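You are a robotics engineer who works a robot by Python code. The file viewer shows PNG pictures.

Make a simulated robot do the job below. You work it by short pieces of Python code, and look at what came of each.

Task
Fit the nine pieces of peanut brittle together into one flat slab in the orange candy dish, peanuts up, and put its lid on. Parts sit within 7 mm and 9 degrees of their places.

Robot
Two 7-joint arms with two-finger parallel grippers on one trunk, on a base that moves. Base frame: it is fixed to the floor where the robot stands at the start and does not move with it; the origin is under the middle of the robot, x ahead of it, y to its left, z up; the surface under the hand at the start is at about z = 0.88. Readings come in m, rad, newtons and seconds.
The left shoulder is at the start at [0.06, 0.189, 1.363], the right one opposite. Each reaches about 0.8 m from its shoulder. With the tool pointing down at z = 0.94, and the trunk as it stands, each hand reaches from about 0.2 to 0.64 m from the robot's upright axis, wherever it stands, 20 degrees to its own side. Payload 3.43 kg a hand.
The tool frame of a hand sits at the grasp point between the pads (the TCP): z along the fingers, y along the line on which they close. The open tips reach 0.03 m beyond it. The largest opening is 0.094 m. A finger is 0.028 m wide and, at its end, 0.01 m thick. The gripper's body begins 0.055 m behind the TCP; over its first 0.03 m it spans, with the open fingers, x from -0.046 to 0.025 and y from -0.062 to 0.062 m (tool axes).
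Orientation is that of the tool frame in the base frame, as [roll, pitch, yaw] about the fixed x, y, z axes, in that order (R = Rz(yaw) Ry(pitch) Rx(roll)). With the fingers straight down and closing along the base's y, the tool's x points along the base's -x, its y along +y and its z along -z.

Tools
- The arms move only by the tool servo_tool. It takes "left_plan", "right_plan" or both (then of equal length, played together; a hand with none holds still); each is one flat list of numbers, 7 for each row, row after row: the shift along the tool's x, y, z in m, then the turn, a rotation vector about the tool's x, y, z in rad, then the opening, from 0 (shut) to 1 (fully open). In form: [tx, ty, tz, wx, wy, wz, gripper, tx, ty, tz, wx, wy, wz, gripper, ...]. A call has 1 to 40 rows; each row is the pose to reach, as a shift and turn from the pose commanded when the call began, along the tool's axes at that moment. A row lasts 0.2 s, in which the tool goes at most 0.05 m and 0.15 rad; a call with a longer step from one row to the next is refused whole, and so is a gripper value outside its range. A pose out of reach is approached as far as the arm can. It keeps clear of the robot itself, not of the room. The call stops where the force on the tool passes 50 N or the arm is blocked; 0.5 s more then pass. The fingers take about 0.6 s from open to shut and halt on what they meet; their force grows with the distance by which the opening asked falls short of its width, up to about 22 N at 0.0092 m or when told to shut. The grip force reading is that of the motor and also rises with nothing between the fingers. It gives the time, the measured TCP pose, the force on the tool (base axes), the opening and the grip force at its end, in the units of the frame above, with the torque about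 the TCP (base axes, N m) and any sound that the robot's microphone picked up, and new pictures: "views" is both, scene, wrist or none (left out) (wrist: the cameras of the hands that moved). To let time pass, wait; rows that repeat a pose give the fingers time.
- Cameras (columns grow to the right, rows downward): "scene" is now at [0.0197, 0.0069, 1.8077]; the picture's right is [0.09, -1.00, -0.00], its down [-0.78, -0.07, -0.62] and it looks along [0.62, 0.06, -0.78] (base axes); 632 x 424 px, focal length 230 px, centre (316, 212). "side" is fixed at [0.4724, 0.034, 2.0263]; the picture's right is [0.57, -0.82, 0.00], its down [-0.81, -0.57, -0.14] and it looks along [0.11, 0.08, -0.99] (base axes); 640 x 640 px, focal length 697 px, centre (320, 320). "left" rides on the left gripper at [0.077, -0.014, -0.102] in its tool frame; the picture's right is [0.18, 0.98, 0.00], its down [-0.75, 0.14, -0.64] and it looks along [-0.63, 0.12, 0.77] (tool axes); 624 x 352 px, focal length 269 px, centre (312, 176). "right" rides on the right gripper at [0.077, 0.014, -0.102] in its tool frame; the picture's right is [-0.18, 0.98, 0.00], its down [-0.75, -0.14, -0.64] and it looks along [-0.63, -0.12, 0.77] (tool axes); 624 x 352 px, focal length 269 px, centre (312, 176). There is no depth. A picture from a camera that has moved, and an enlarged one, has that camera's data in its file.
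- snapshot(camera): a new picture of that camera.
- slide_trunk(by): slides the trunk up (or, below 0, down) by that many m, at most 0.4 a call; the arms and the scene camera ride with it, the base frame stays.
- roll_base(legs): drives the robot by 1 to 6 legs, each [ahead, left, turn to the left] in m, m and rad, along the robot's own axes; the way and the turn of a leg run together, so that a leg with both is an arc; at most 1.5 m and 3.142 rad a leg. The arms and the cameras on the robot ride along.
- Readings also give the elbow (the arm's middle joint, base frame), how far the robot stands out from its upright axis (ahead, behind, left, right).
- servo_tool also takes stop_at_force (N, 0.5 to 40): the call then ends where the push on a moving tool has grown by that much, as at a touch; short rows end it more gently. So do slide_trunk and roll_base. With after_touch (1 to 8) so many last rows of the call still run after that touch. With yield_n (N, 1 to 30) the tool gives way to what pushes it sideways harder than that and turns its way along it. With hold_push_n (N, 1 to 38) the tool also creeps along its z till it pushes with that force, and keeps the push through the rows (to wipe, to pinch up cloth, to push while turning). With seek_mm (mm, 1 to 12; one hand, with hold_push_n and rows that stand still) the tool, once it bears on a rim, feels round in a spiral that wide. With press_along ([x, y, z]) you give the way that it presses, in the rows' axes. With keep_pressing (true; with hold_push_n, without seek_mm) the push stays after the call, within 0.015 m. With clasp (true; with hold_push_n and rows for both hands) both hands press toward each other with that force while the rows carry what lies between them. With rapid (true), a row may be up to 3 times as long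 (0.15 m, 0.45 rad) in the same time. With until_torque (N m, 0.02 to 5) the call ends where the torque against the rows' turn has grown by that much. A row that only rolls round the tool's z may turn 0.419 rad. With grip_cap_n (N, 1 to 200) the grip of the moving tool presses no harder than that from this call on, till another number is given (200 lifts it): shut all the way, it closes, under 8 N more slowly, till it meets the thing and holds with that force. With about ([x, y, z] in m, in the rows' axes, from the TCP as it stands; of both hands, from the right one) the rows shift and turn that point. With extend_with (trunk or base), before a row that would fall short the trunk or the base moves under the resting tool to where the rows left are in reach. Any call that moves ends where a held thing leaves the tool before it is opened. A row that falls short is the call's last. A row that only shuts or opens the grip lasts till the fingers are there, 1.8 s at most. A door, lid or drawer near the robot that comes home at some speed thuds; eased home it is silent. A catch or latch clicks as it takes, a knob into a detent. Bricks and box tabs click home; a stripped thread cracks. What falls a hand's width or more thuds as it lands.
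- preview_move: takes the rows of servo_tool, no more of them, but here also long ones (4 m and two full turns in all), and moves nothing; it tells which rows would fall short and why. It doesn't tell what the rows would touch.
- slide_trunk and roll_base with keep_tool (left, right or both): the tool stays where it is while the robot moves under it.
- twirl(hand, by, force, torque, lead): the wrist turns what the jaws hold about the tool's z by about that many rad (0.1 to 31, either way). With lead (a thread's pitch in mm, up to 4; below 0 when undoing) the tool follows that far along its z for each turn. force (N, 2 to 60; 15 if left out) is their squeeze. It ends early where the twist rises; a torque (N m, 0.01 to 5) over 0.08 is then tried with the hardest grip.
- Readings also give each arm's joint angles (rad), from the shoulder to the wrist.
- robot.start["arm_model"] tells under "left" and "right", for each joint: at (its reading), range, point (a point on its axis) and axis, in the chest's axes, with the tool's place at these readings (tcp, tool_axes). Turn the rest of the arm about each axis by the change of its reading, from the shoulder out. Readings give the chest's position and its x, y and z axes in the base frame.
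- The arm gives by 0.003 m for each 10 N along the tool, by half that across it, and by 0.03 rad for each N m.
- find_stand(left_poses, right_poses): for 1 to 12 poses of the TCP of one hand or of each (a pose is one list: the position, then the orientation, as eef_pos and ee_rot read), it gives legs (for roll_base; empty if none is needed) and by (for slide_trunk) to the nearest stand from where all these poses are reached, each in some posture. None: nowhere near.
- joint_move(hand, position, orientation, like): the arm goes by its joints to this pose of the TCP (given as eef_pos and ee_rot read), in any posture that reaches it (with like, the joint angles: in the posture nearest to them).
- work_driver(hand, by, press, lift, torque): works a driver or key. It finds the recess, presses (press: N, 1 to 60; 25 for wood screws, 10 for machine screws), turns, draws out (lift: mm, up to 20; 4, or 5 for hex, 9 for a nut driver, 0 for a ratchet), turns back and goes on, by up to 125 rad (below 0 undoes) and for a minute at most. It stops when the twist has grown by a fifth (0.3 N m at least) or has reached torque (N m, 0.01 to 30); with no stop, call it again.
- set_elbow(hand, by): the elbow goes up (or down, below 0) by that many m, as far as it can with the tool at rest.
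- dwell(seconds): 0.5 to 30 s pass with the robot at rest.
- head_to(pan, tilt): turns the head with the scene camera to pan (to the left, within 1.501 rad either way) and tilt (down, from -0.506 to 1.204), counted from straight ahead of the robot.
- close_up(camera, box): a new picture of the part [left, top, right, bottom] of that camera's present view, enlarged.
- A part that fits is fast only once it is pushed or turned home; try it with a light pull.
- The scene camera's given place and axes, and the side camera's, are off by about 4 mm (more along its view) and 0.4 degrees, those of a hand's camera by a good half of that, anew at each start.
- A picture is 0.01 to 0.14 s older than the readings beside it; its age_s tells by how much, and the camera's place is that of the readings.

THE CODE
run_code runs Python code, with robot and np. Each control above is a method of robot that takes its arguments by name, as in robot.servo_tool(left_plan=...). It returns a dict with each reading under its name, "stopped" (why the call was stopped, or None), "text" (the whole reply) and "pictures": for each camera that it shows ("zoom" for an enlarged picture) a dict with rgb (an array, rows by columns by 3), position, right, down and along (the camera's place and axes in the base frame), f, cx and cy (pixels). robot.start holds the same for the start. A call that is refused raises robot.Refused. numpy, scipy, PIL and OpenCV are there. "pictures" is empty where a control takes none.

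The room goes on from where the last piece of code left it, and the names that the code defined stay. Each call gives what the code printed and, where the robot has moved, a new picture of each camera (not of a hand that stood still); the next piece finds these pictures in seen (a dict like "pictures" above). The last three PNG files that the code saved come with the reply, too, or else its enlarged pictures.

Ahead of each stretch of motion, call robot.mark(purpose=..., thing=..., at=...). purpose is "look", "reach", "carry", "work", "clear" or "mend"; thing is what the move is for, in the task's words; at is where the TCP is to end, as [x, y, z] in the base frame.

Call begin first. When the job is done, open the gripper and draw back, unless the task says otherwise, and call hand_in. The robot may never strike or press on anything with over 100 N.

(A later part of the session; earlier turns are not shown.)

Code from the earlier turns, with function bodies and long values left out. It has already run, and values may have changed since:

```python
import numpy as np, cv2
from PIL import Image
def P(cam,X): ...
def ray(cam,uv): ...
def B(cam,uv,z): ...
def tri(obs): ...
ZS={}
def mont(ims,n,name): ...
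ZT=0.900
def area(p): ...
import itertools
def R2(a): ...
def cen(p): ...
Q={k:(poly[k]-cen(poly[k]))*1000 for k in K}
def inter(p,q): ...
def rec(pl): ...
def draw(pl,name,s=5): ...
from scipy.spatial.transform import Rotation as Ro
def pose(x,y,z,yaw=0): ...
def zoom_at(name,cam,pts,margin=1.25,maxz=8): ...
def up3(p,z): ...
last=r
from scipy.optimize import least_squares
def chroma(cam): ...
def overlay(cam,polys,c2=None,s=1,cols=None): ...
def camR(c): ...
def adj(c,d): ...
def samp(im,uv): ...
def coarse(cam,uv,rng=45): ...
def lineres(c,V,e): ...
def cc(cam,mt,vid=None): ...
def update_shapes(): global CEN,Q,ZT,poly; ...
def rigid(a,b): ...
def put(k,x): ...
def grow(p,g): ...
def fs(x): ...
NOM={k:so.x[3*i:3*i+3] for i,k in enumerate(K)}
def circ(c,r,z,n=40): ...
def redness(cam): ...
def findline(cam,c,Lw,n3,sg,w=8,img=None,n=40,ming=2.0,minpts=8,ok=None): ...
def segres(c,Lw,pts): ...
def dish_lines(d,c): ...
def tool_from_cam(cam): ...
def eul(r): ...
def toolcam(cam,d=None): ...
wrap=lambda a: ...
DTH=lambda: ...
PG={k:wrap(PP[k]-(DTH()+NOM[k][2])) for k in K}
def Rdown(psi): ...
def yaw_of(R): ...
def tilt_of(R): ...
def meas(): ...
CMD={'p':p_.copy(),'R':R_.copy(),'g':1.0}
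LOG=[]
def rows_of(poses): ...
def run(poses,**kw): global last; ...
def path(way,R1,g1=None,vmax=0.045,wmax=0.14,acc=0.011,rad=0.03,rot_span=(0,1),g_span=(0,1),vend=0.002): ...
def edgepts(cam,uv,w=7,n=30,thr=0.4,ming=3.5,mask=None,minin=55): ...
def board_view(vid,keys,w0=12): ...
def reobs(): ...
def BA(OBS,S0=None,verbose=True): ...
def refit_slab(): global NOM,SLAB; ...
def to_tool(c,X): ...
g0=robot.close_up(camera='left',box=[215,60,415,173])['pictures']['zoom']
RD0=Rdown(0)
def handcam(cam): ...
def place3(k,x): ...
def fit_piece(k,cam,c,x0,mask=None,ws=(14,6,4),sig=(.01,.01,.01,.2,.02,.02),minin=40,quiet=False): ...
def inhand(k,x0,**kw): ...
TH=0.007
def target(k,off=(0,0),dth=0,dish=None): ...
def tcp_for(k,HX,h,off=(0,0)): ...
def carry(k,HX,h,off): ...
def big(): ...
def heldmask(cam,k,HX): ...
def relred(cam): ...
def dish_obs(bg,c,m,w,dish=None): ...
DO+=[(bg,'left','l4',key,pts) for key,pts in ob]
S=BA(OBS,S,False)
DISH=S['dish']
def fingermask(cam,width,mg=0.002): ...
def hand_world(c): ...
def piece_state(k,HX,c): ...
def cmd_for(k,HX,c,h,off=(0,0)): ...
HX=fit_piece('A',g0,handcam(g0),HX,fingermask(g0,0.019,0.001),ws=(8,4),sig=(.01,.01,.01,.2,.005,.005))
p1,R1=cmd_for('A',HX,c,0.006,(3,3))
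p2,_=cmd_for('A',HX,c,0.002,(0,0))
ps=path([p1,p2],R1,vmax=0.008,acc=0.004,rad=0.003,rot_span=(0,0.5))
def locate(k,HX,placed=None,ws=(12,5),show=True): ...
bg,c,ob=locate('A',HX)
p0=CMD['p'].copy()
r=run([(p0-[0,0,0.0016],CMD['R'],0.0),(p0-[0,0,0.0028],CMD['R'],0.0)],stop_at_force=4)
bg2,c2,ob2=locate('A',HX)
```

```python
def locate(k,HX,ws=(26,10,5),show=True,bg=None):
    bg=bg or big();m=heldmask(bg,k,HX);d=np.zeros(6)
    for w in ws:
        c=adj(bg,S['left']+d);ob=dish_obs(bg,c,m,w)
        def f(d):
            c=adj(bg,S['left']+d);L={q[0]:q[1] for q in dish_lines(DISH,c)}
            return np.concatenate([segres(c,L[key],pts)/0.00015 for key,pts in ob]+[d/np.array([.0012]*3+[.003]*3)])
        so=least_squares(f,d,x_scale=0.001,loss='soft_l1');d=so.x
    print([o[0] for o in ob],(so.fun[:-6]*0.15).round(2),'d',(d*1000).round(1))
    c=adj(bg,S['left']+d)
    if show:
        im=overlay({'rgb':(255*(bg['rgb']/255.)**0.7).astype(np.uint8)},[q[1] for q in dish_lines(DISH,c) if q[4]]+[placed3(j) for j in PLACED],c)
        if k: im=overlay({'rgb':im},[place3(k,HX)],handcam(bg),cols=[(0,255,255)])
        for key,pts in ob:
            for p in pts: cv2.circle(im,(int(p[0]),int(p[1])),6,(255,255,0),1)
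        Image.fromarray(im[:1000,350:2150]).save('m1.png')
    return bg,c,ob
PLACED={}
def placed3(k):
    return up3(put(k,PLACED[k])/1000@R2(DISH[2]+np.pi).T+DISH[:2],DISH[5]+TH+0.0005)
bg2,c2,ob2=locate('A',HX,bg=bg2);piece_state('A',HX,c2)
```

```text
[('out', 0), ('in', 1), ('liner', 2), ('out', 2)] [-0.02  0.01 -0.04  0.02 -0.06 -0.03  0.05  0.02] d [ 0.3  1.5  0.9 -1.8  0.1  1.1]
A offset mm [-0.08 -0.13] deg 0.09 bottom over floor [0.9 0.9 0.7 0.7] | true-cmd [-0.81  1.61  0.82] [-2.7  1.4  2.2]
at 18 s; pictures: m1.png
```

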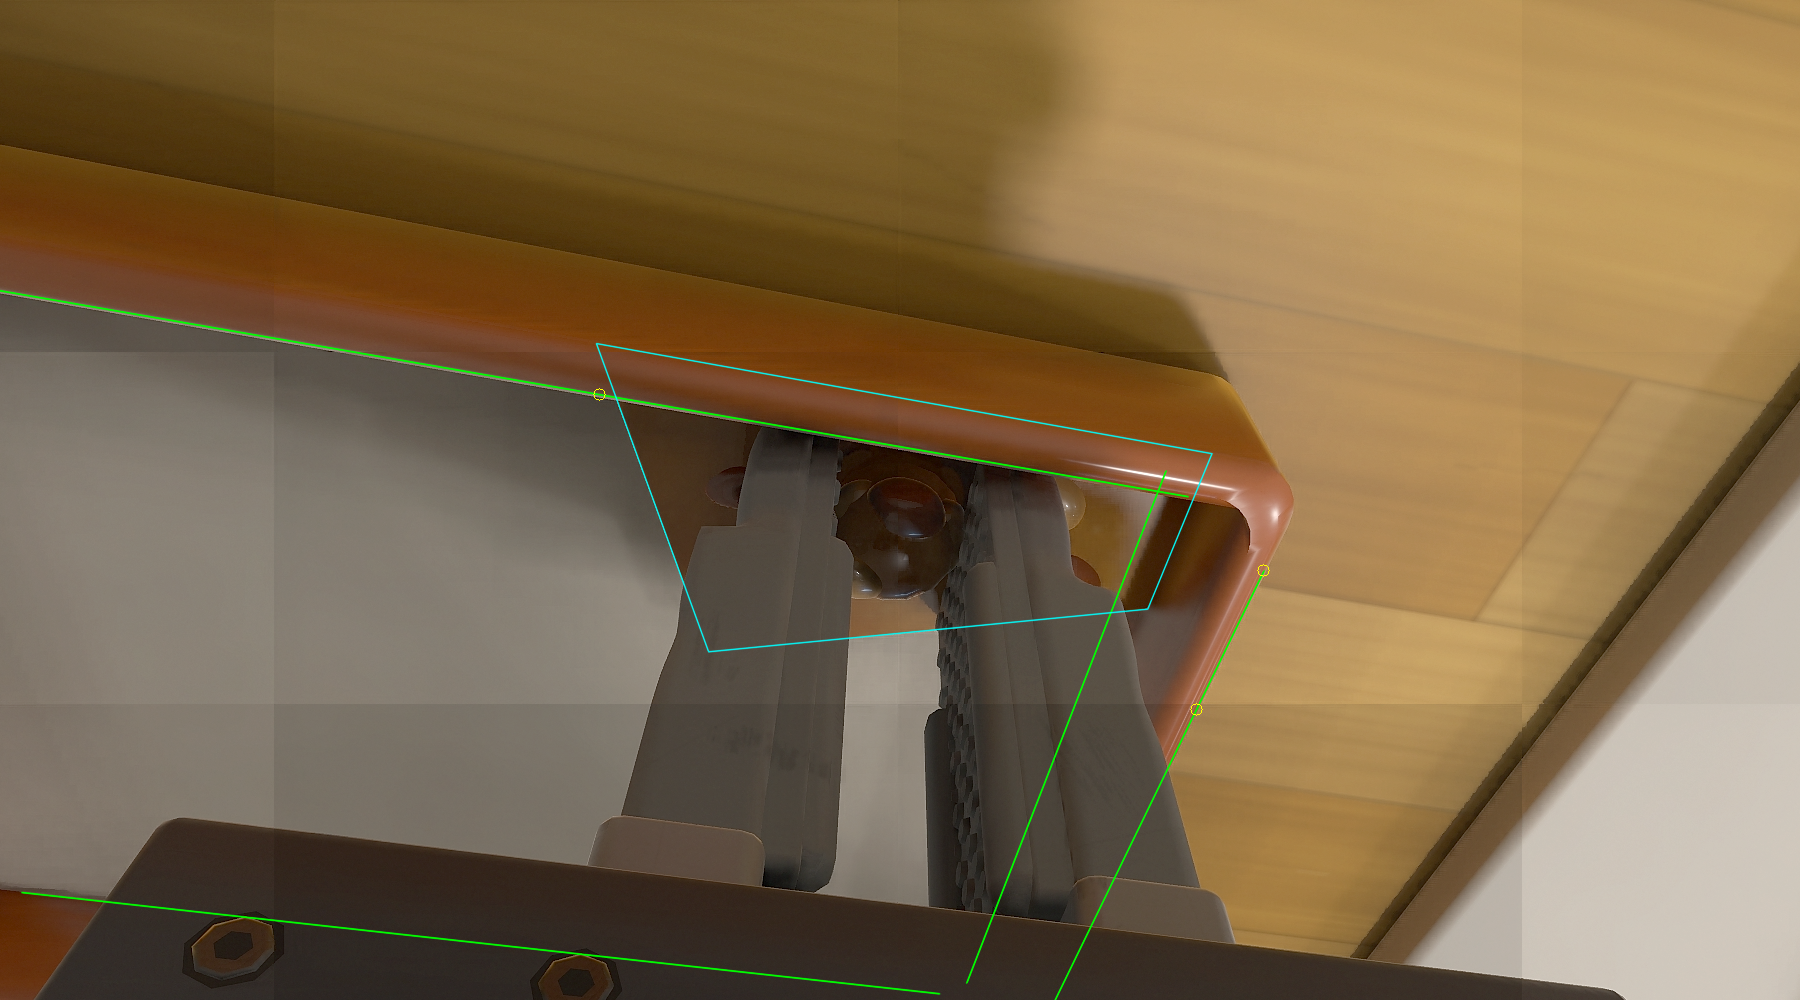

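```python
PLACED['A']=piece_state('A',HX,c2);TH=0.0078
def placed3(k):
    return up3(put(k,PLACED[k])/1000@R2(DISH[2]+np.pi).T+DISH[:2],DISH[5]+TH)
DO+=[(bg2,'left','l5',key,pts) for key,pts in ob2]
def run(poses,**kw):
    global last
    r=robot.servo_tool(left_plan=rows_of(poses),**kw);last=r
    cam,p,R=meas()
    if r['stopped'] is None: CMD.update(p=poses[-1][0].copy(),R=poses[-1][1].copy(),g=poses[-1][2])
    else:
        est=(p+np.array(r['left_eef_pos']))/2-BIAS;pp=[CMD['p']]+[q[0] for q in poses];best=None
        for i in range(len(poses)):
            a,b=pp[i],pp[i+1];t=np.clip((est-a)@(b-a)/((b-a)@(b-a)+1e-12),0,1);q=a+t*(b-a)
            if best is None or np.linalg.norm(q-est)<best[0]: best=(np.linalg.norm(q-est),q,i)
        CMD.update(p=best[1],R=poses[best[2]][1].copy(),g=poses[best[2]][2]);print('STOPPED',r['stopped'])
    LOG.append((CMD['p'].copy(),CMD['R'].copy(),p,R,r))
    print('rows',len(poses),'t',r['clock'],'p',p,'err mm',((p-poses[-1][0])*1000).round(1),'yaw',round(np.degrees(yaw_of(R)),2),'F',r['left_contact_force'],'w',r['left_width'],r['left_finger_force'],'chest',r['chest position'][2],'elbow',r['left_elbow'])
    extra=[l for l in r['text'].split('\n') if l.split(':')[0] not in r and not l.startswith('stopped')]
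    if extra: print(extra)
    for kk in r:
        if 'sound' in kk or 'hear' in kk: print(kk,r[kk])
    return r
BIAS=np.array([-0.0005,0.001,0.0009]);BB=np.array([0,0,0.001])
def release(w=0.025):
    robot.mark(purpose='clear',thing='piece of peanut brittle',at=[float(x) for x in CMD['p']])
    return run([(CMD['p'],CMD['R'],w/0.094)])
def reach(k):
    tp=np.r_[CEN[k],ZT+0.0312]-BB;zc=0.985
    ps=path([np.r_[CMD['p'][:2],zc],np.r_[tp[:2],zc],tp],Rdown(PG[k]),0.034/0.094,rot_span=(0.08,0.88),g_span=(0.15,0.6),rad=0.035)
    pv=robot.preview_move(left_plan=rows_of(ps))['text'];assert pv.startswith('every row is in reach'),pv
    robot.mark(purpose='reach',thing='piece of peanut brittle',at=[float(x) for x in tp])
    run(ps)
    x,zc=inhand(k,np.r_[0,0,-0.0312,-PG[k],0,0],sig=(.005,.005,.003,.02,.004,.004),ws=(24,8,4))
    Image.fromarray(overlay(zc,[place3(k,x)],handcam(zc),s=1.5)).save('m2.png')
    return x
release();x=reach('F')
```

```text
A offset mm [-0.08 -0.13] deg 0.09 bottom over floor [0.9 0.9 0.7 0.7] | true-cmd [-0.81  1.61  0.82] [-2.7  1.4  2.2]
rows 1 t 18.2 p [0.7368 0.3196 0.9228] err mm [ 1.8  0.  -0.5] yaw 164.56 F [-0.8, 0.5, -0.7] w 0.0252 0.1 chest 1.3639 elbow [0.7043, 0.3074, 1.4011]
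rows 22 t 23.4 p [ 0.6964 -0.1016  0.9316] err mm [0.8 1.6 1.9] yaw 53.65 F [0.4, -0.3, 0.5] w 0.0339 0.1 chest 1.363 elbow [0.6171, -0.0106, 1.3804]
F edges [0, 2, 3] xyz [ -0.65  -1.09 -31.25] ang [-53.97  -0.03  -0.01] sd [0.19 0.09 0.4 ] [0.16 0.22 0.22] maxres 0.04
at 23 s; pictures: scene, left, side, m2.png
```

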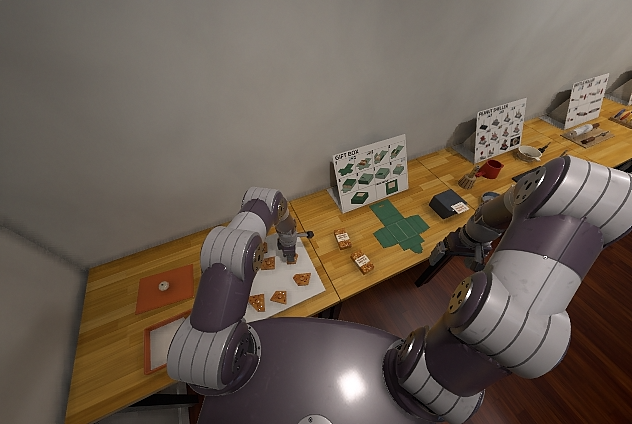

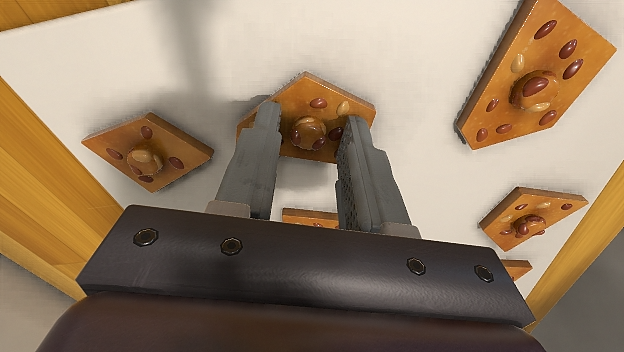

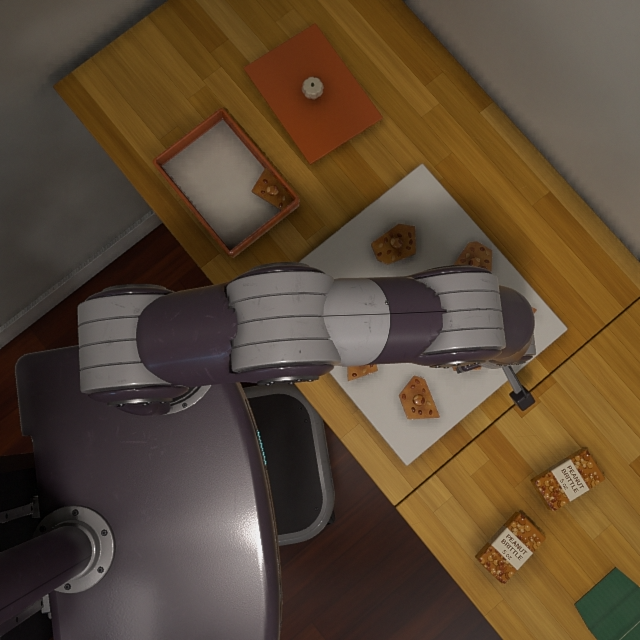

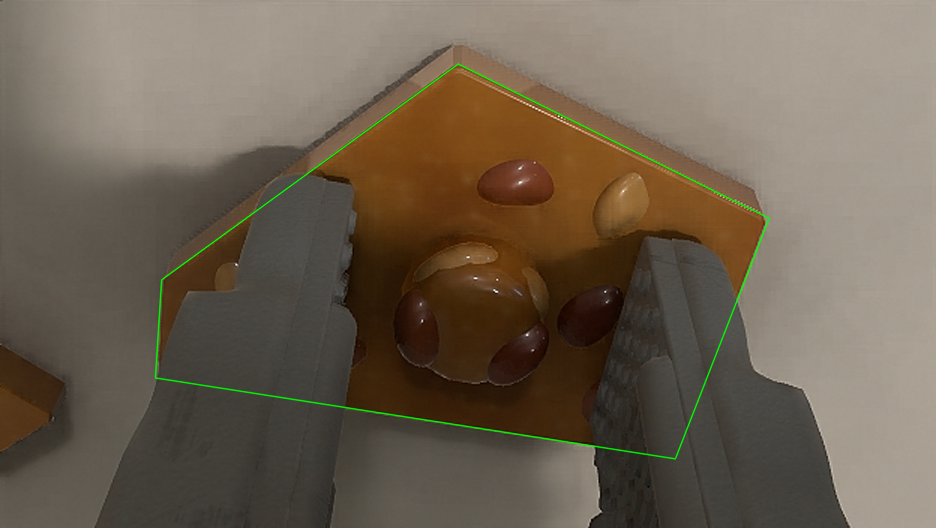

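```python
def dish_fit_side(cam):
    c=cc(cam,'side');ob=[]
    for key,Lw,n,sg,vis in dish_lines(DISH,c):
        if key[0]=='out' and vis:
            pts=findline(cam,c,Lw,n,sg,6)
            if pts is not None: ob.append((key,pts))
    def f(x):
        L={q[0]:q[1] for q in dish_lines(DISH+np.r_[x,np.zeros(7)],c)}
        return np.concatenate([segres(c,L[key],pts)/0.0001 for key,pts in ob]+[x/[.01,.01,.1]])
    return least_squares(f,np.zeros(3),x_scale=0.001).x,len(ob)
def side_check():
    cam=robot.close_up(camera='side',box=[148,102,308,262])['pictures']['zoom'];c=cc(cam,'side')
    a,n=dish_fit_side(cam);b,_=dish_fit_side(ZS['dish']);print('dish moved mm,mrad',((a-b)*1000).round(2),n)
    rows=[np.hstack([robot.close_up(camera='side',box=[148+80*i,102+80*j,228+80*i,182+80*j])['pictures']['zoom']['rgb'] for i in range(2)]) for j in range(2)]
    hi={**{q:cam[q] for q in('position','right','down','along')},'f':697.3*8,'cx':(320-148)*8.,'cy':(320-102)*8.,'rgb':np.vstack(rows)};c=cc(hi,'side');th=DISH[2]+np.pi;res={}
    for k in PLACED:
        x0=np.r_[DISH[:2]+R2(th)@PLACED[k][:2]/1000,DISH[5]+TH,th+PLACED[k][2],0,0]
        x=fit_piece(k,hi,c,x0,ws=(6,4),sig=(.002,.002,.00001,.05,.0001,.0001),quiet=True,minin=35)
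        if x is not None:
            res[k]=np.r_[(x[:2]-DISH[:2])@R2(th)*1000,x[3]-th]
            print(k,'side offset',(res[k][:2]-NOM[k][:2]).round(2),np.degrees(wrap(res[k][2]-NOM[k][2])).round(2),'| hand said',(PLACED[k][:2]-NOM[k][:2]).round(2))
    Image.fromarray(overlay({'rgb':(255*(hi['rgb']/255.)**0.7).astype(np.uint8)},[placed3(k) for k in PLACED],c)).save('m3.png')
    return hi,res
def grip(k,x):
    global G0
    run([(CMD['p'],CMD['R'],0.0)])
    HX,G0=inhand(k,x*[1,0,1,1,1,1],sig=(.002,.002,.0005,.05,.004,.004),ws=(14,6,4))
    Image.fromarray(overlay(G0,[place3(k,HX)],handcam(G0),s=1.5)).save('m2.png')
    return HX
hi,res=side_check();HX=grip('F',x)
```

```text
dish moved mm,mrad [-0.01 -0.01 -0.04] 2
A side offset [-0.48  0.12] 0.03 | hand said [-0.08 -0.13]
rows 1 t 24.0 p [ 0.6967 -0.1014  0.9317] err mm [1.1 1.8 2. ] yaw 53.65 F [0.3, 0.5, 0.3] w 0.0166 22.0 chest 1.363 elbow [0.6183, -0.0109, 1.3841]
F edges [0, 1, 2, 3, 4] xyz [ -0.67  -0.04 -31.58] ang [-53.72  -0.03  -0.17] sd [0.11 0.06 0.2 ] [0.16 0.19 0.25] maxres 0.16
at 24 s; pictures: scene, left, side, m3.png, m2.png
```

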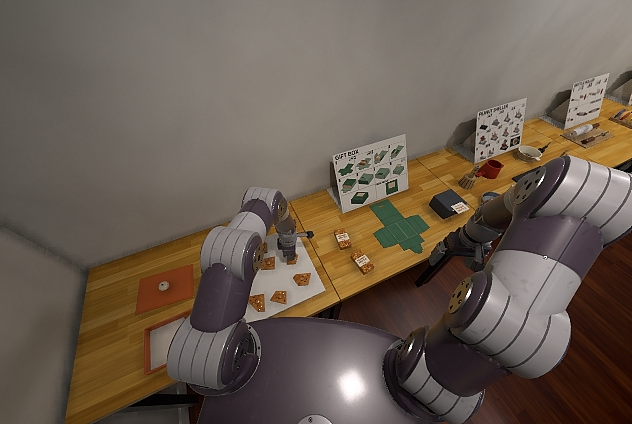

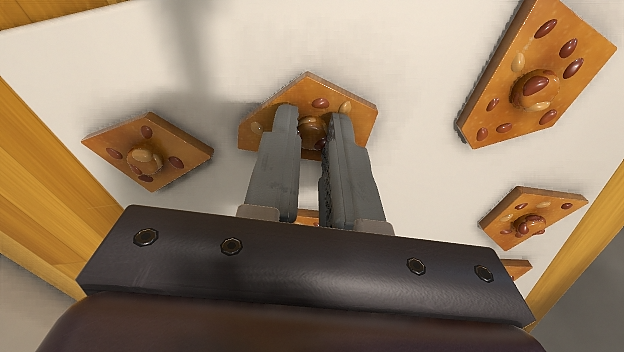

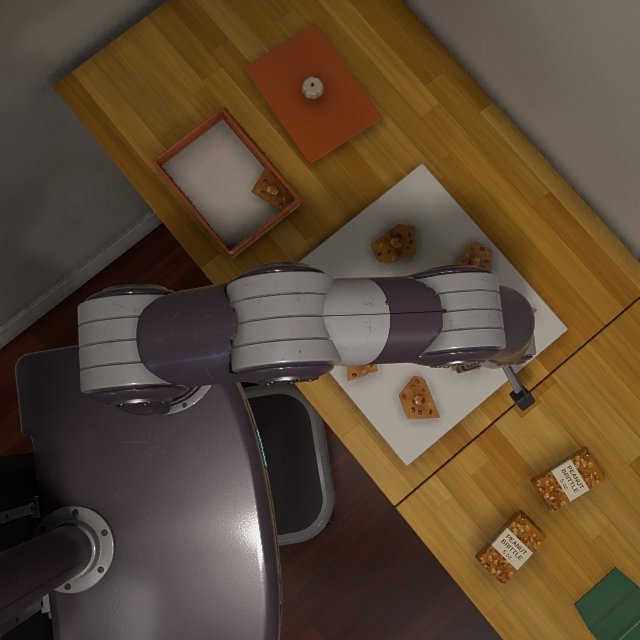

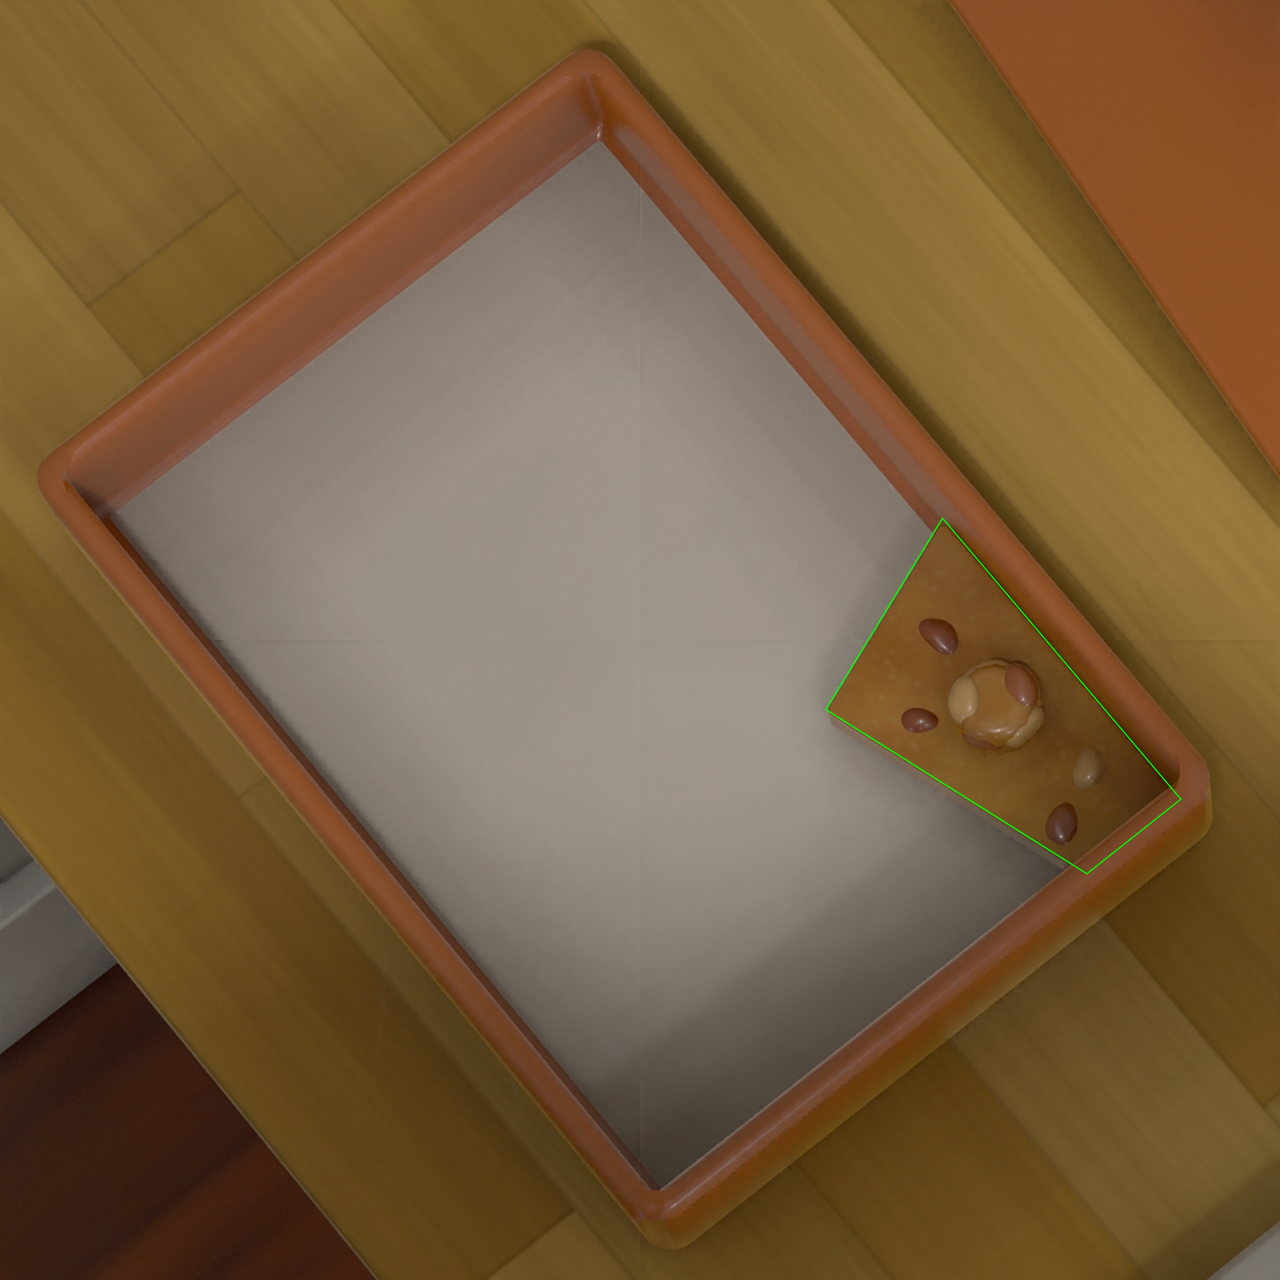

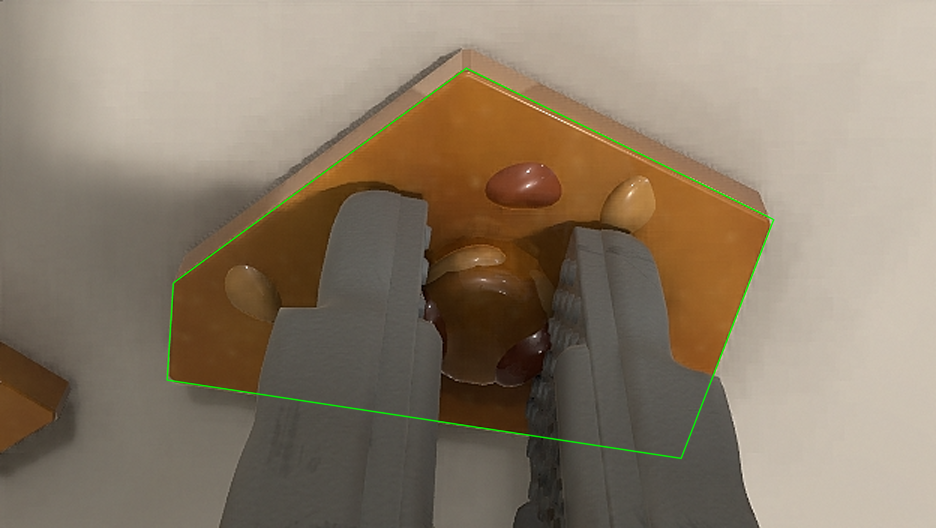

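```python
def carry(k,HX,h,off):
    tp,psi=tcp_for(k,HX,h,off);tp=tp-BIAS;zc=0.99
    ps=path([np.r_[CMD['p'][:2],zc],np.r_[tp[:2],zc],tp],Rdown(psi),0.0,rot_span=(0.07,0.88),rad=0.028,acc=0.009,vend=0.001)
    pv=robot.preview_move(left_plan=rows_of(ps))['text'];assert pv.startswith('every row is in reach'),pv
    robot.mark(purpose='carry',thing='piece of peanut brittle',at=[float(x) for x in tcp_for(k,HX,0)[0]])
    print([((q[0]-tp)*1000).round().tolist() for q in ps[-7:]])
    return run(ps)
k='F';carry(k,HX,0.012,(-5,-5))
bg,c,ob=locate(k,HX);piece_state(k,HX,c)
```

```text
[[0.0, -70.0, 53.0], [0.0, -36.0, 53.0], [0.0, -9.0, 49.0], [0.0, -0.0, 30.0], [0.0, 0.0, 14.0], [0.0, 0.0, 4.0], [0.0, 0.0, 0.0]]
rows 21 t 29.1 p [0.6937 0.4739 0.9372] err mm [1.2 2.9 0.6] yaw 74.77 F [0.3, 0.3, -0.2] w 0.0166 22.1 chest 1.3602 elbow [0.618, 0.4021, 1.3966]
[('liner', 1), ('out', 1), ('liner', 2), ('out', 2), ('liner', 3), ('out', 3)] [ 0.07  0.09 -0.08 -0.02  0.04  0.02 -0.03 -0.05  0.11  0.12 -0.01 -0.18] d [ 0.8 -1.6 -0.3  0.2  0.4 -0.4]
F offset mm [-4.37 -5.58] deg 0.14 bottom over floor [10.9 10.8 10.8 10.9 10.9] | true-cmd [ 0.29  1.53 -0.25] [-2.6  2.   2.5]
at 29 s; pictures: scene, left, side, m1.png
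```

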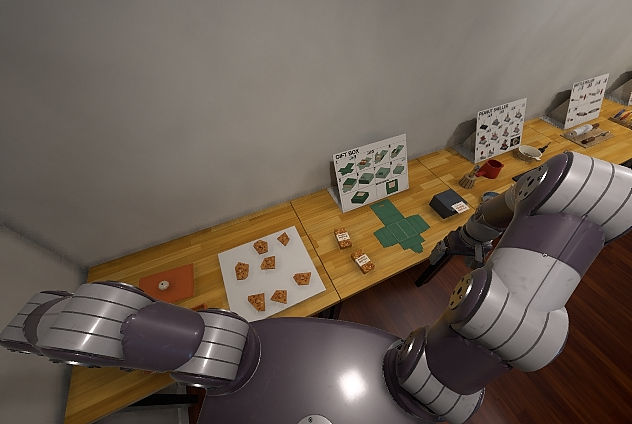

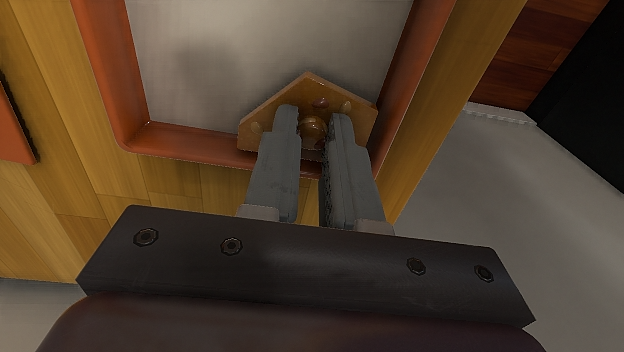

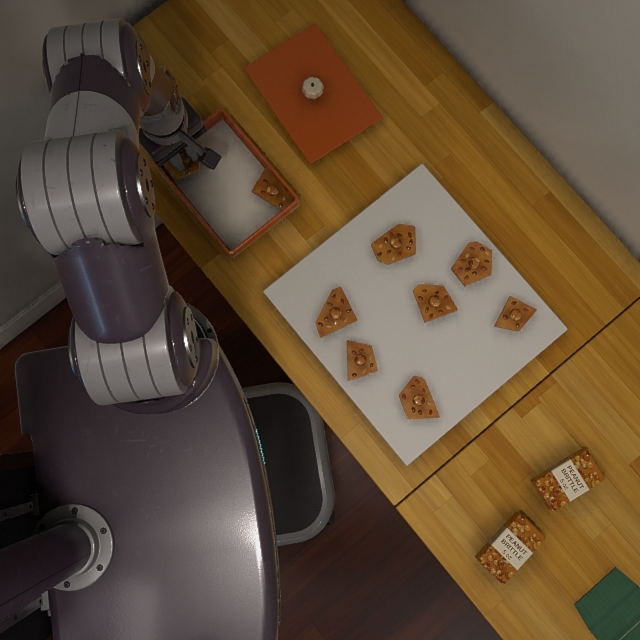

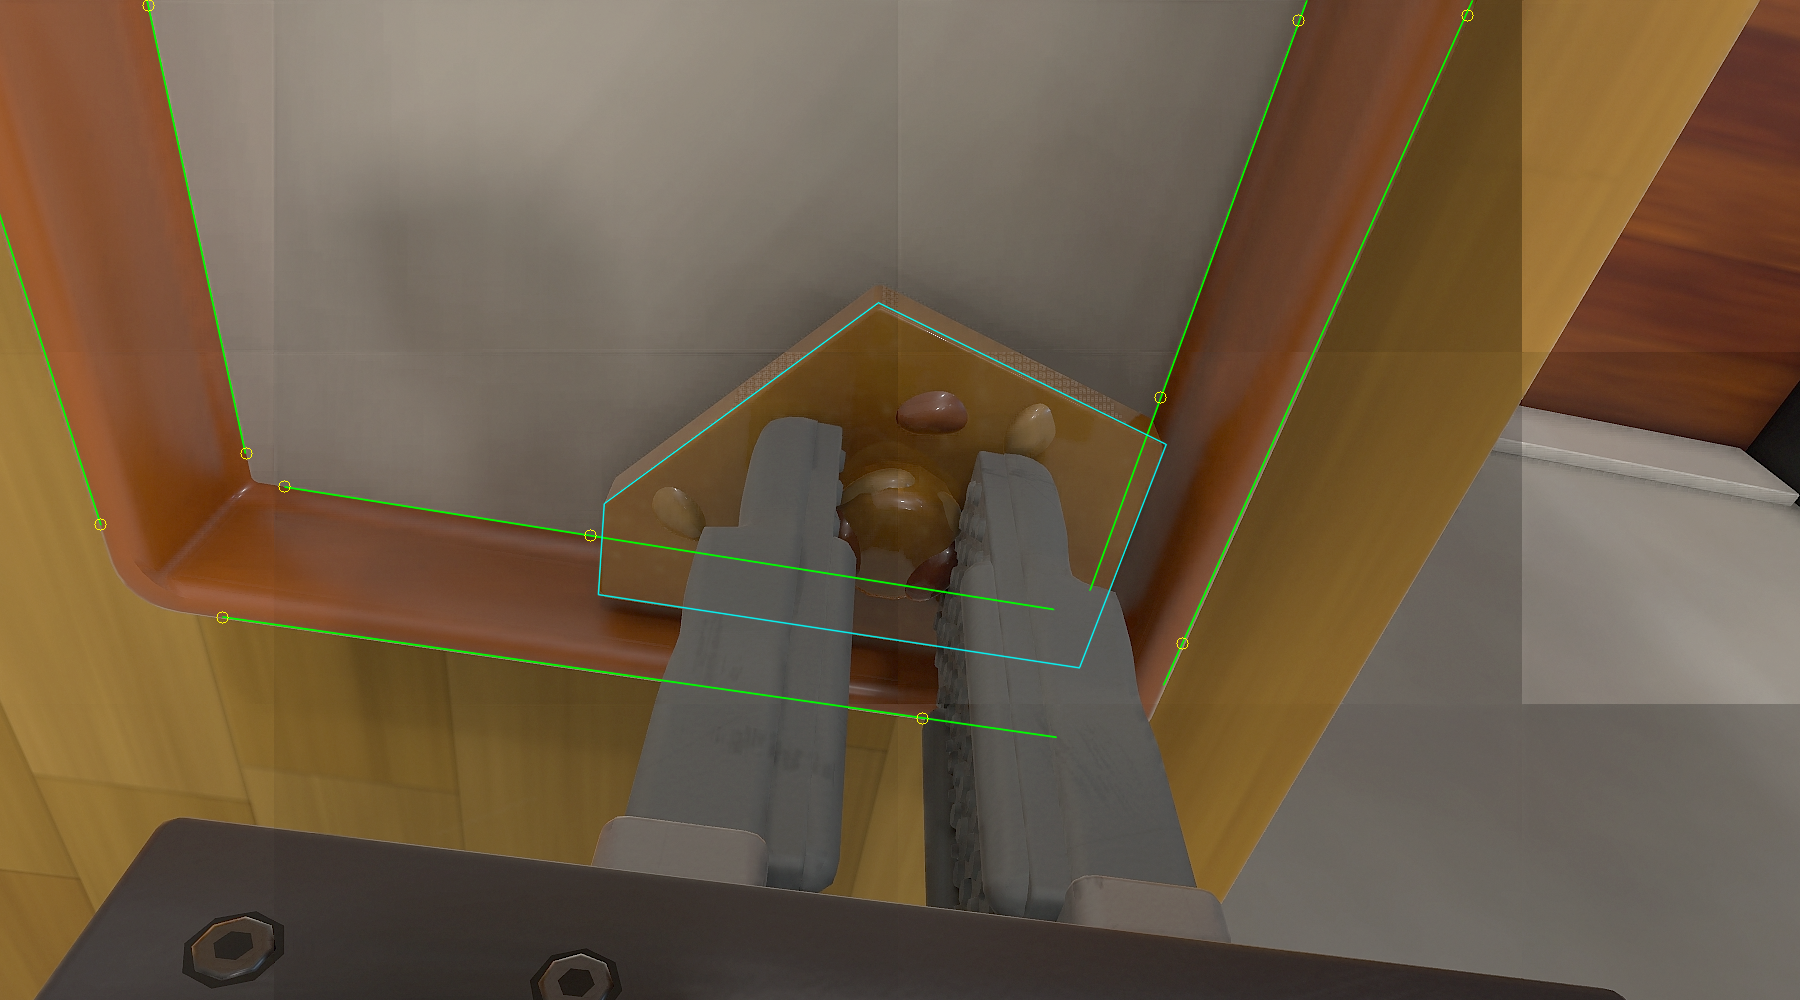

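```python
NV=[6]
def setdown(k,HX,c,off=(0,0),hmid=0.004):
    p1,R1=cmd_for(k,HX,c,hmid,off);p2,_=cmd_for(k,HX,c,-0.0003,off)
    ps=path([p1,p2],R1,vmax=0.005,acc=0.002,rad=0.002,rot_span=(0,0.4),vend=0.001)
    r=run(ps,stop_at_force=4)
    bg2,c2,ob2=locate(k,HX);return piece_state(k,HX,c2),bg2,c2,ob2
def keep(bg,ob):
    global DO
    DO+=[(bg,'left','l%d'%NV[0],key,pts) for key,pts in ob];NV[0]+=1
keep(bg,ob)
st,bg2,c2,ob2=setdown(k,HX,c,(0.1,0.1))
```

```text
rows 5 t 30.4 p [0.69   0.4768 0.9259] err mm [1.9 0.1 0.5] yaw 74.84 F [0.9, -0.6, -0.3] w 0.0166 22.3 chest 1.3602 elbow [0.6157, 0.4055, 1.3864]
[('liner', 1), ('out', 1), ('liner', 2), ('out', 2), ('liner', 3), ('out', 3)] [ 0.05  0.08 -0.08 -0.03  0.03  0.03 -0.04 -0.03  0.12  0.14 -0.05 -0.15] d [ 1.8  0.1  0.8 -1.2  0.6  0.7]
F offset mm [-0.58  0.18] deg 0.18 bottom over floor [-0.  -0.1 -0.1 -0.1 -0.1] | true-cmd [ 0.1   0.96 -0.04] [-2.   2.2  5.6]
at 30 s; pictures: scene, left, side, m1.png
```

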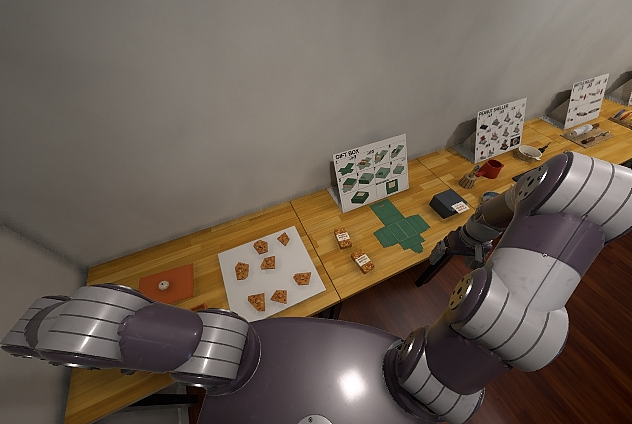

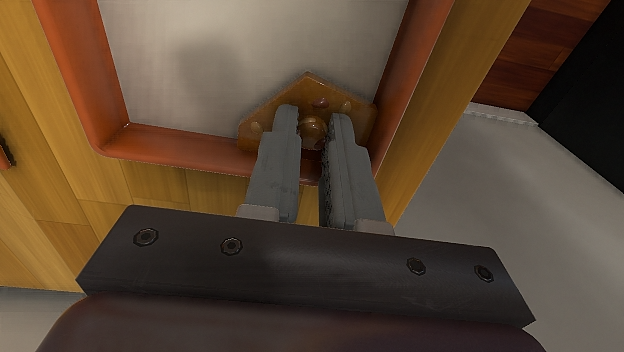

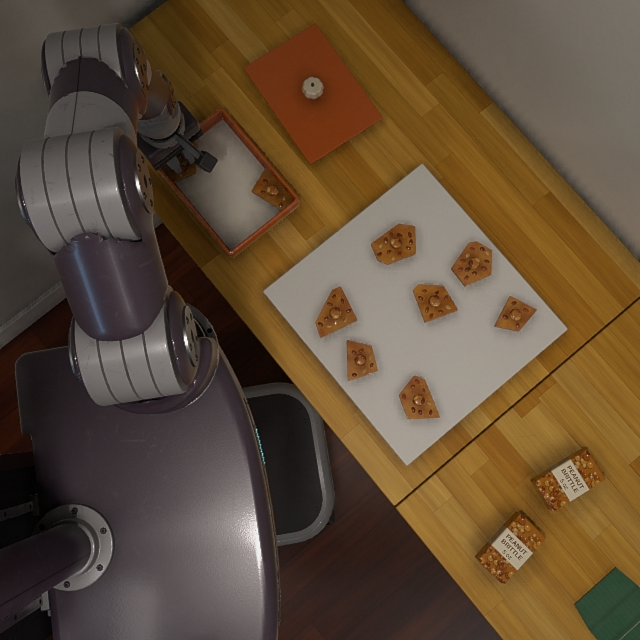

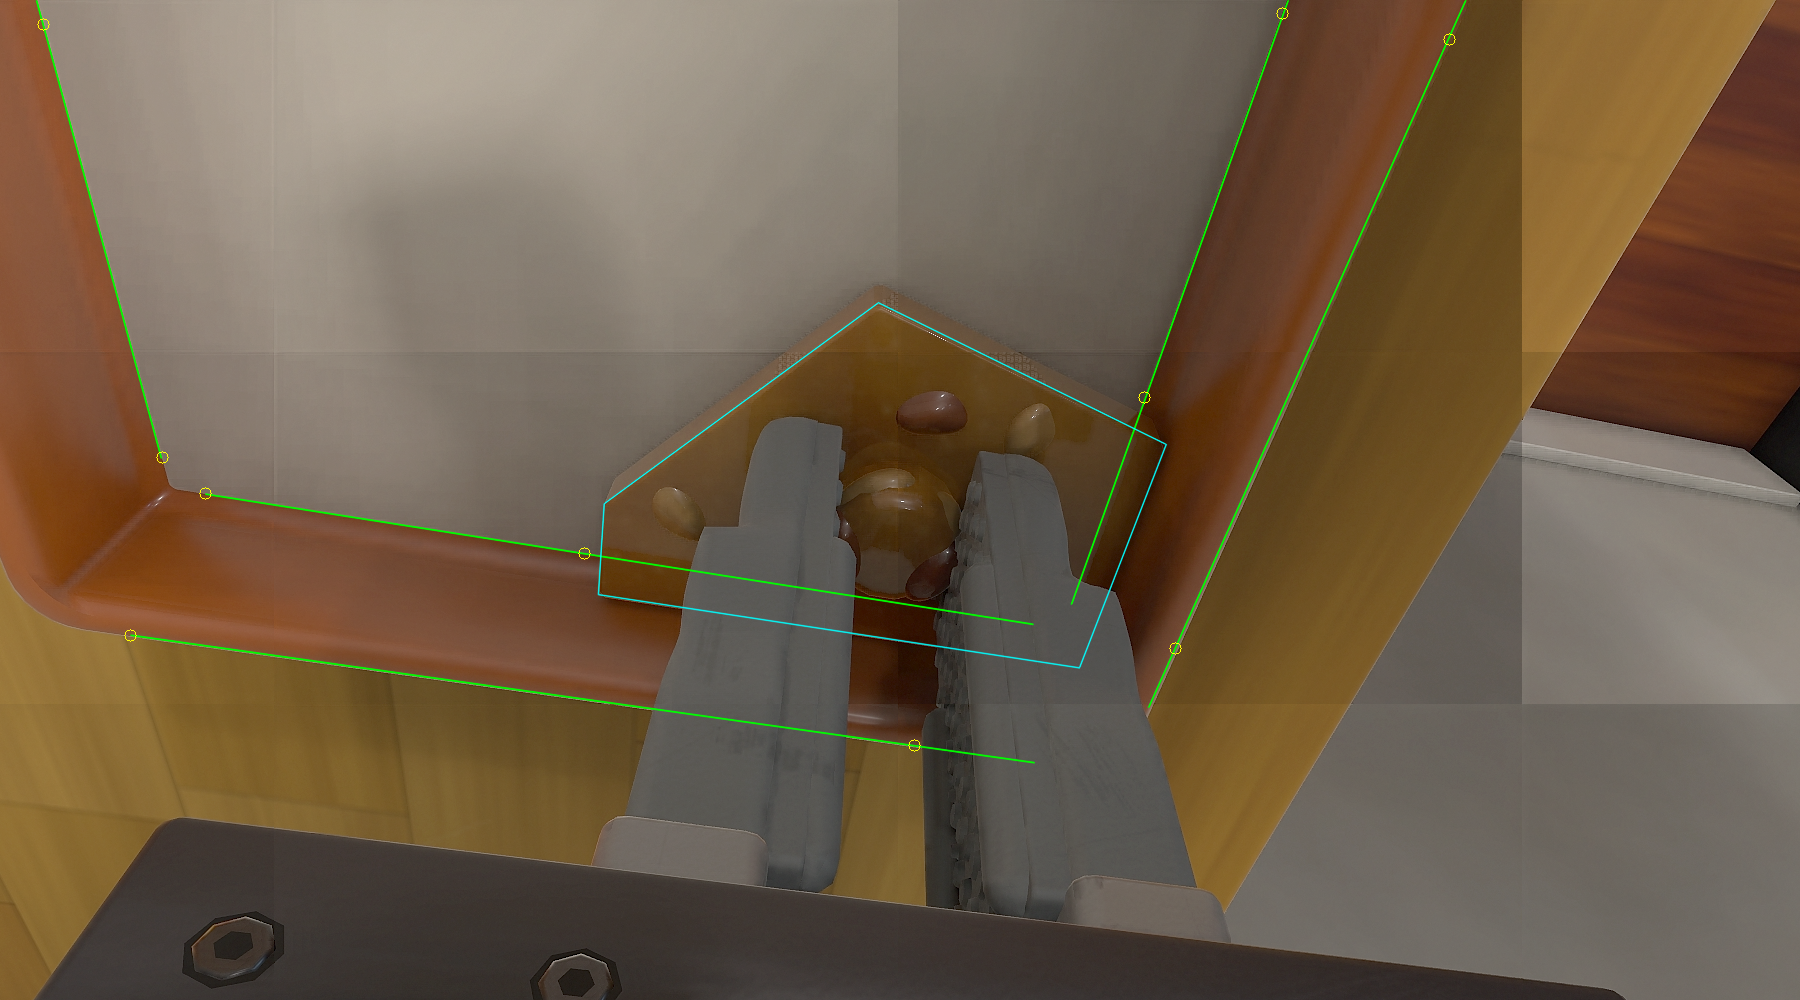

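```python
PLACED[k]=st;keep(bg2,ob2);BB=np.array([0,0.0005,0.0013]);BIAS=np.array([-0.0002,0.0014,0.0003])
release();k='E';x=reach(k);hi,res=side_check()
```

```text
rows 1 t 31.0 p [0.6881 0.4788 0.9262] err mm [0.  2.1 0.7] yaw 74.29 F [-0.4, -0.4, -1.2] w 0.0252 0.1 chest 1.3602 elbow [0.6157, 0.4055, 1.3864]
rows 29 t 37.8 p [ 0.7928 -0.1282  0.9315] err mm [1.2 0.9 2.1] yaw -83.49 F [0.0, -0.8, 0.0] w 0.0345 0.1 chest 1.3605 elbow [0.6438, 0.0145, 1.3189]
E edges [1, 3] xyz [ -0.23   0.29 -31.37] ang [83.43  0.01 -0.  ] sd [0.97 3.14 2.29] [0.18 0.22 0.23] maxres 0.01
dish moved mm,mrad [-0.01 -0.01 -0.05] 2
A side offset [-0.48  0.12] 0.03 | hand said [-0.08 -0.13]
F side offset [-0.82  0.27] 0.15 | hand said [-0.58  0.18]
at 38 s; pictures: scene, left, side, m2.png, m3.png
```

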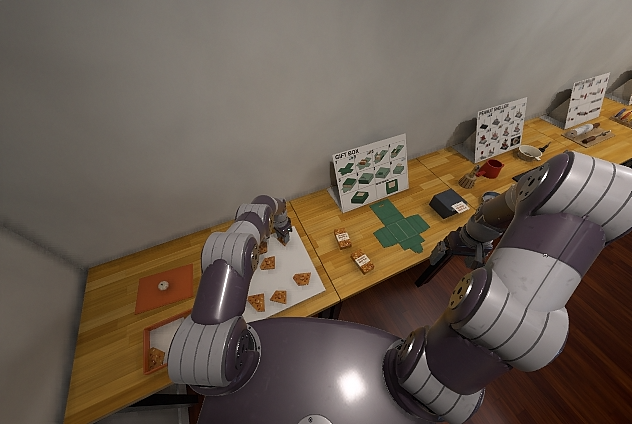

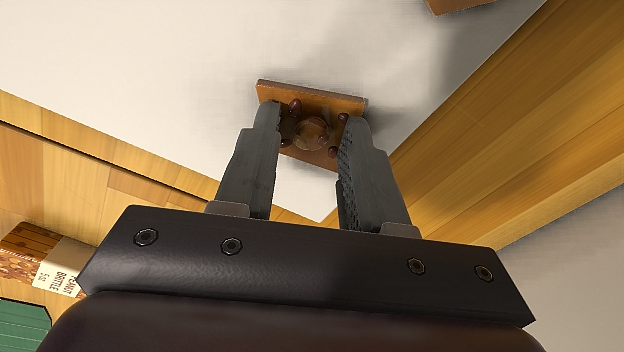

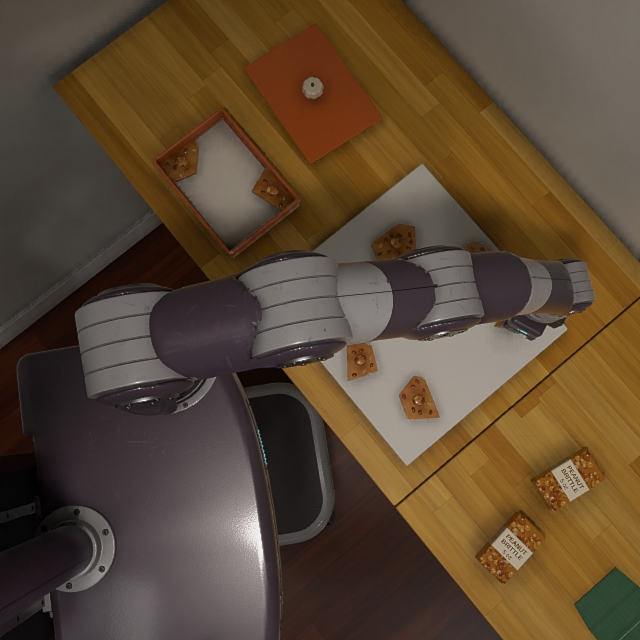

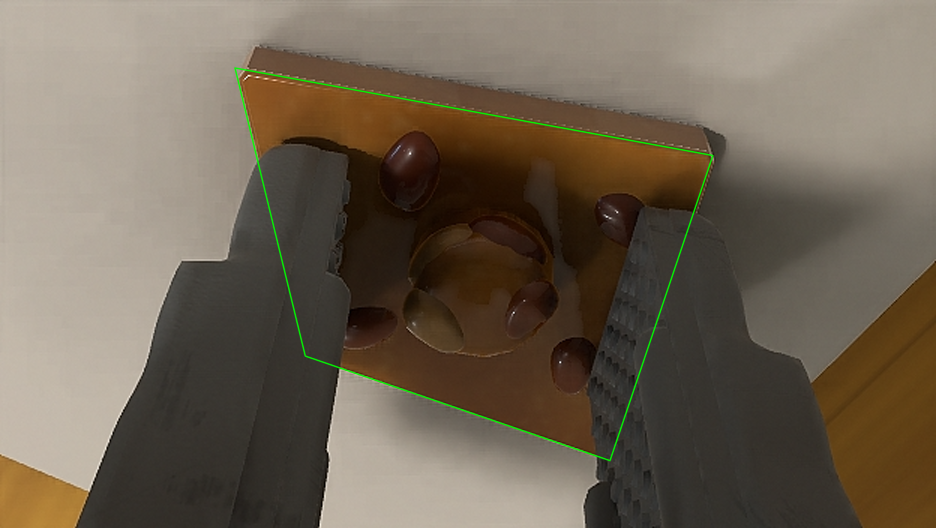

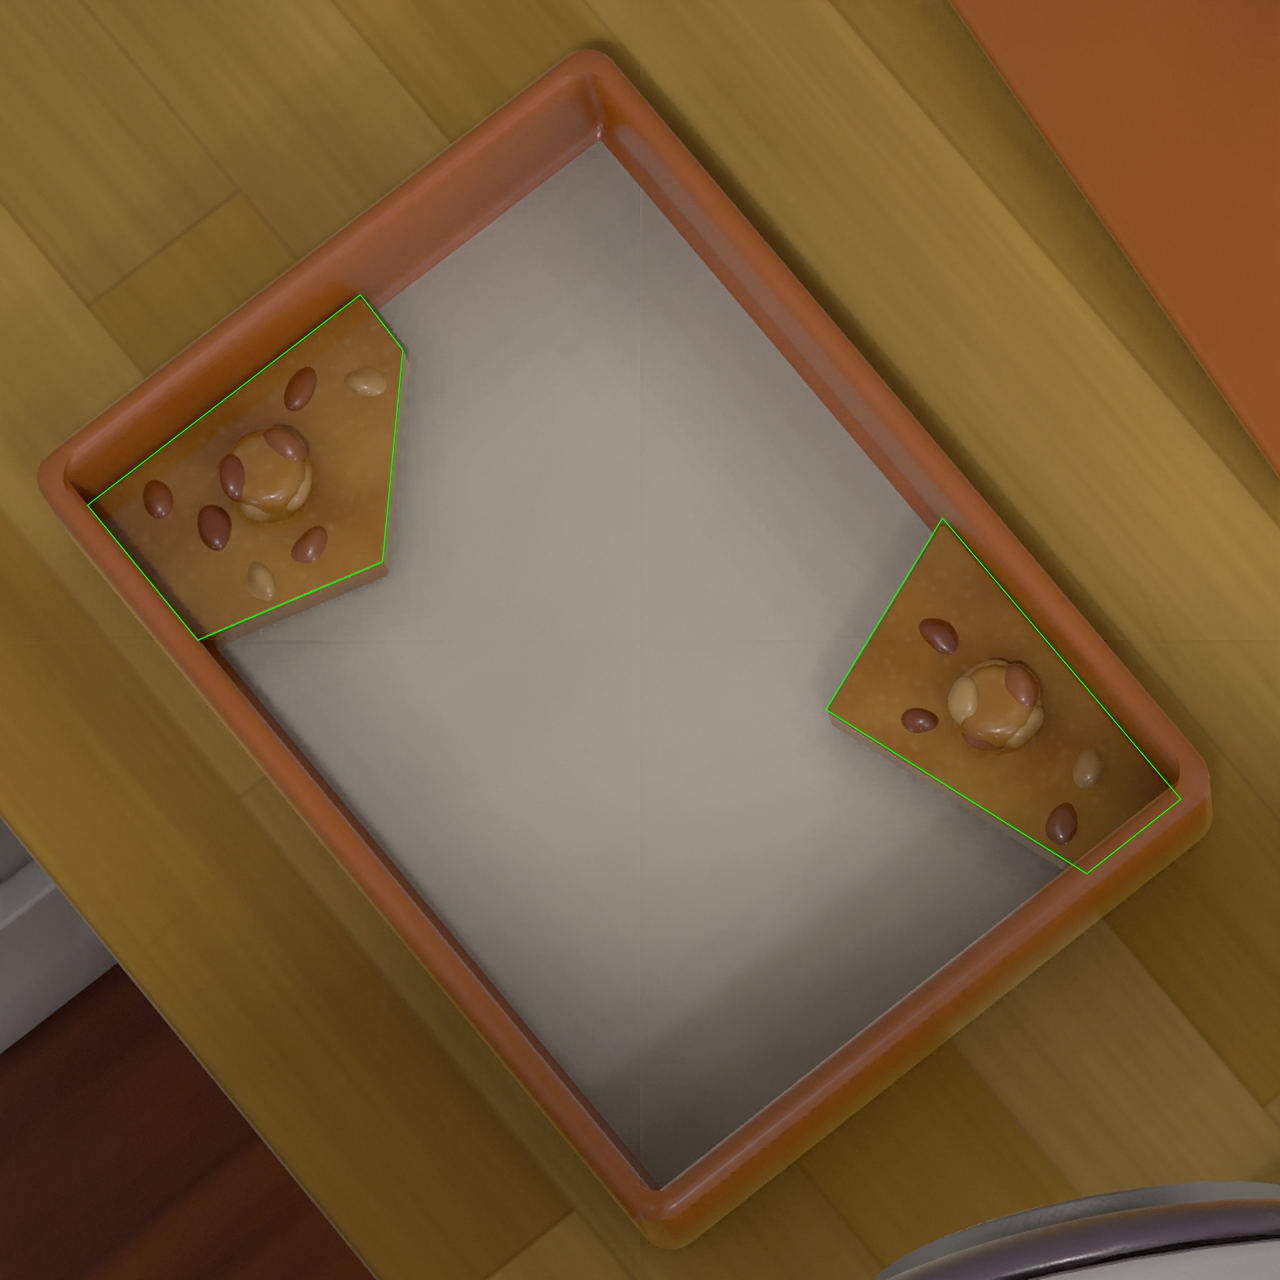

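```python
def grip(k,x):
    global G0
    run([(CMD['p'],CMD['R'],0.0)]);assert 0.014<last['left_width']<0.02
    HX,G0=inhand(k,x*[1,0,1,1,1,1],sig=(.002,.0005,.001,.05,.004,.004),ws=(14,6,4))
    Image.fromarray(overlay(G0,[place3(k,HX)],handcam(G0),s=1.5)).save('m2.png')
    return HX
HX=grip(k,x);carry(k,HX,0.012,(5,-5));bg,c,ob=locate(k,HX);piece_state(k,HX,c)
```

```text
rows 1 t 38.4 p [ 0.7922 -0.1301  0.9304] err mm [ 0.6 -0.9  0.9] yaw -83.52 F [0.2, 0.0, 0.2] w 0.0165 21.9 chest 1.3605 elbow [0.6444, 0.0151, 1.315]
E edges [1, 2, 3] xyz [ -0.6  -0.2 -30.9] ang [83.71  0.01 -0.03] sd [0.27 0.12 0.52] [0.17 0.23 0.22] maxres 0.02
[[20.0, -63.0, 53.0], [11.0, -35.0, 53.0], [3.0, -9.0, 49.0], [0.0, -0.0, 30.0], [0.0, 0.0, 14.0], [0.0, 0.0, 4.0], [0.0, 0.0, 0.0]]
rows 29 t 45.2 p [0.6452 0.3331 0.9364] err mm [ 0.9  1.6 -0.1] yaw 74.3 F [0.2, 0.2, -0.8] w 0.0165 22.2 chest 1.3637 elbow [0.6133, 0.3165, 1.4117]
[('in', 0), ('liner', 1), ('out', 1)] [ 0.    0.    0.01 -0.   -0.02  0.01] d [ 0.7 -0.6  0.4  0.1  0.6  0.6]
E offset mm [ 5.08 -5.15] deg -0.13 bottom over floor [11.  11.  10.9 10.8] | true-cmd [ 0.03  1.42 -0.79] [ 0.5  1.9 -2.2]
at 45 s; pictures: scene, left, side, m2.png, m1.png
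```

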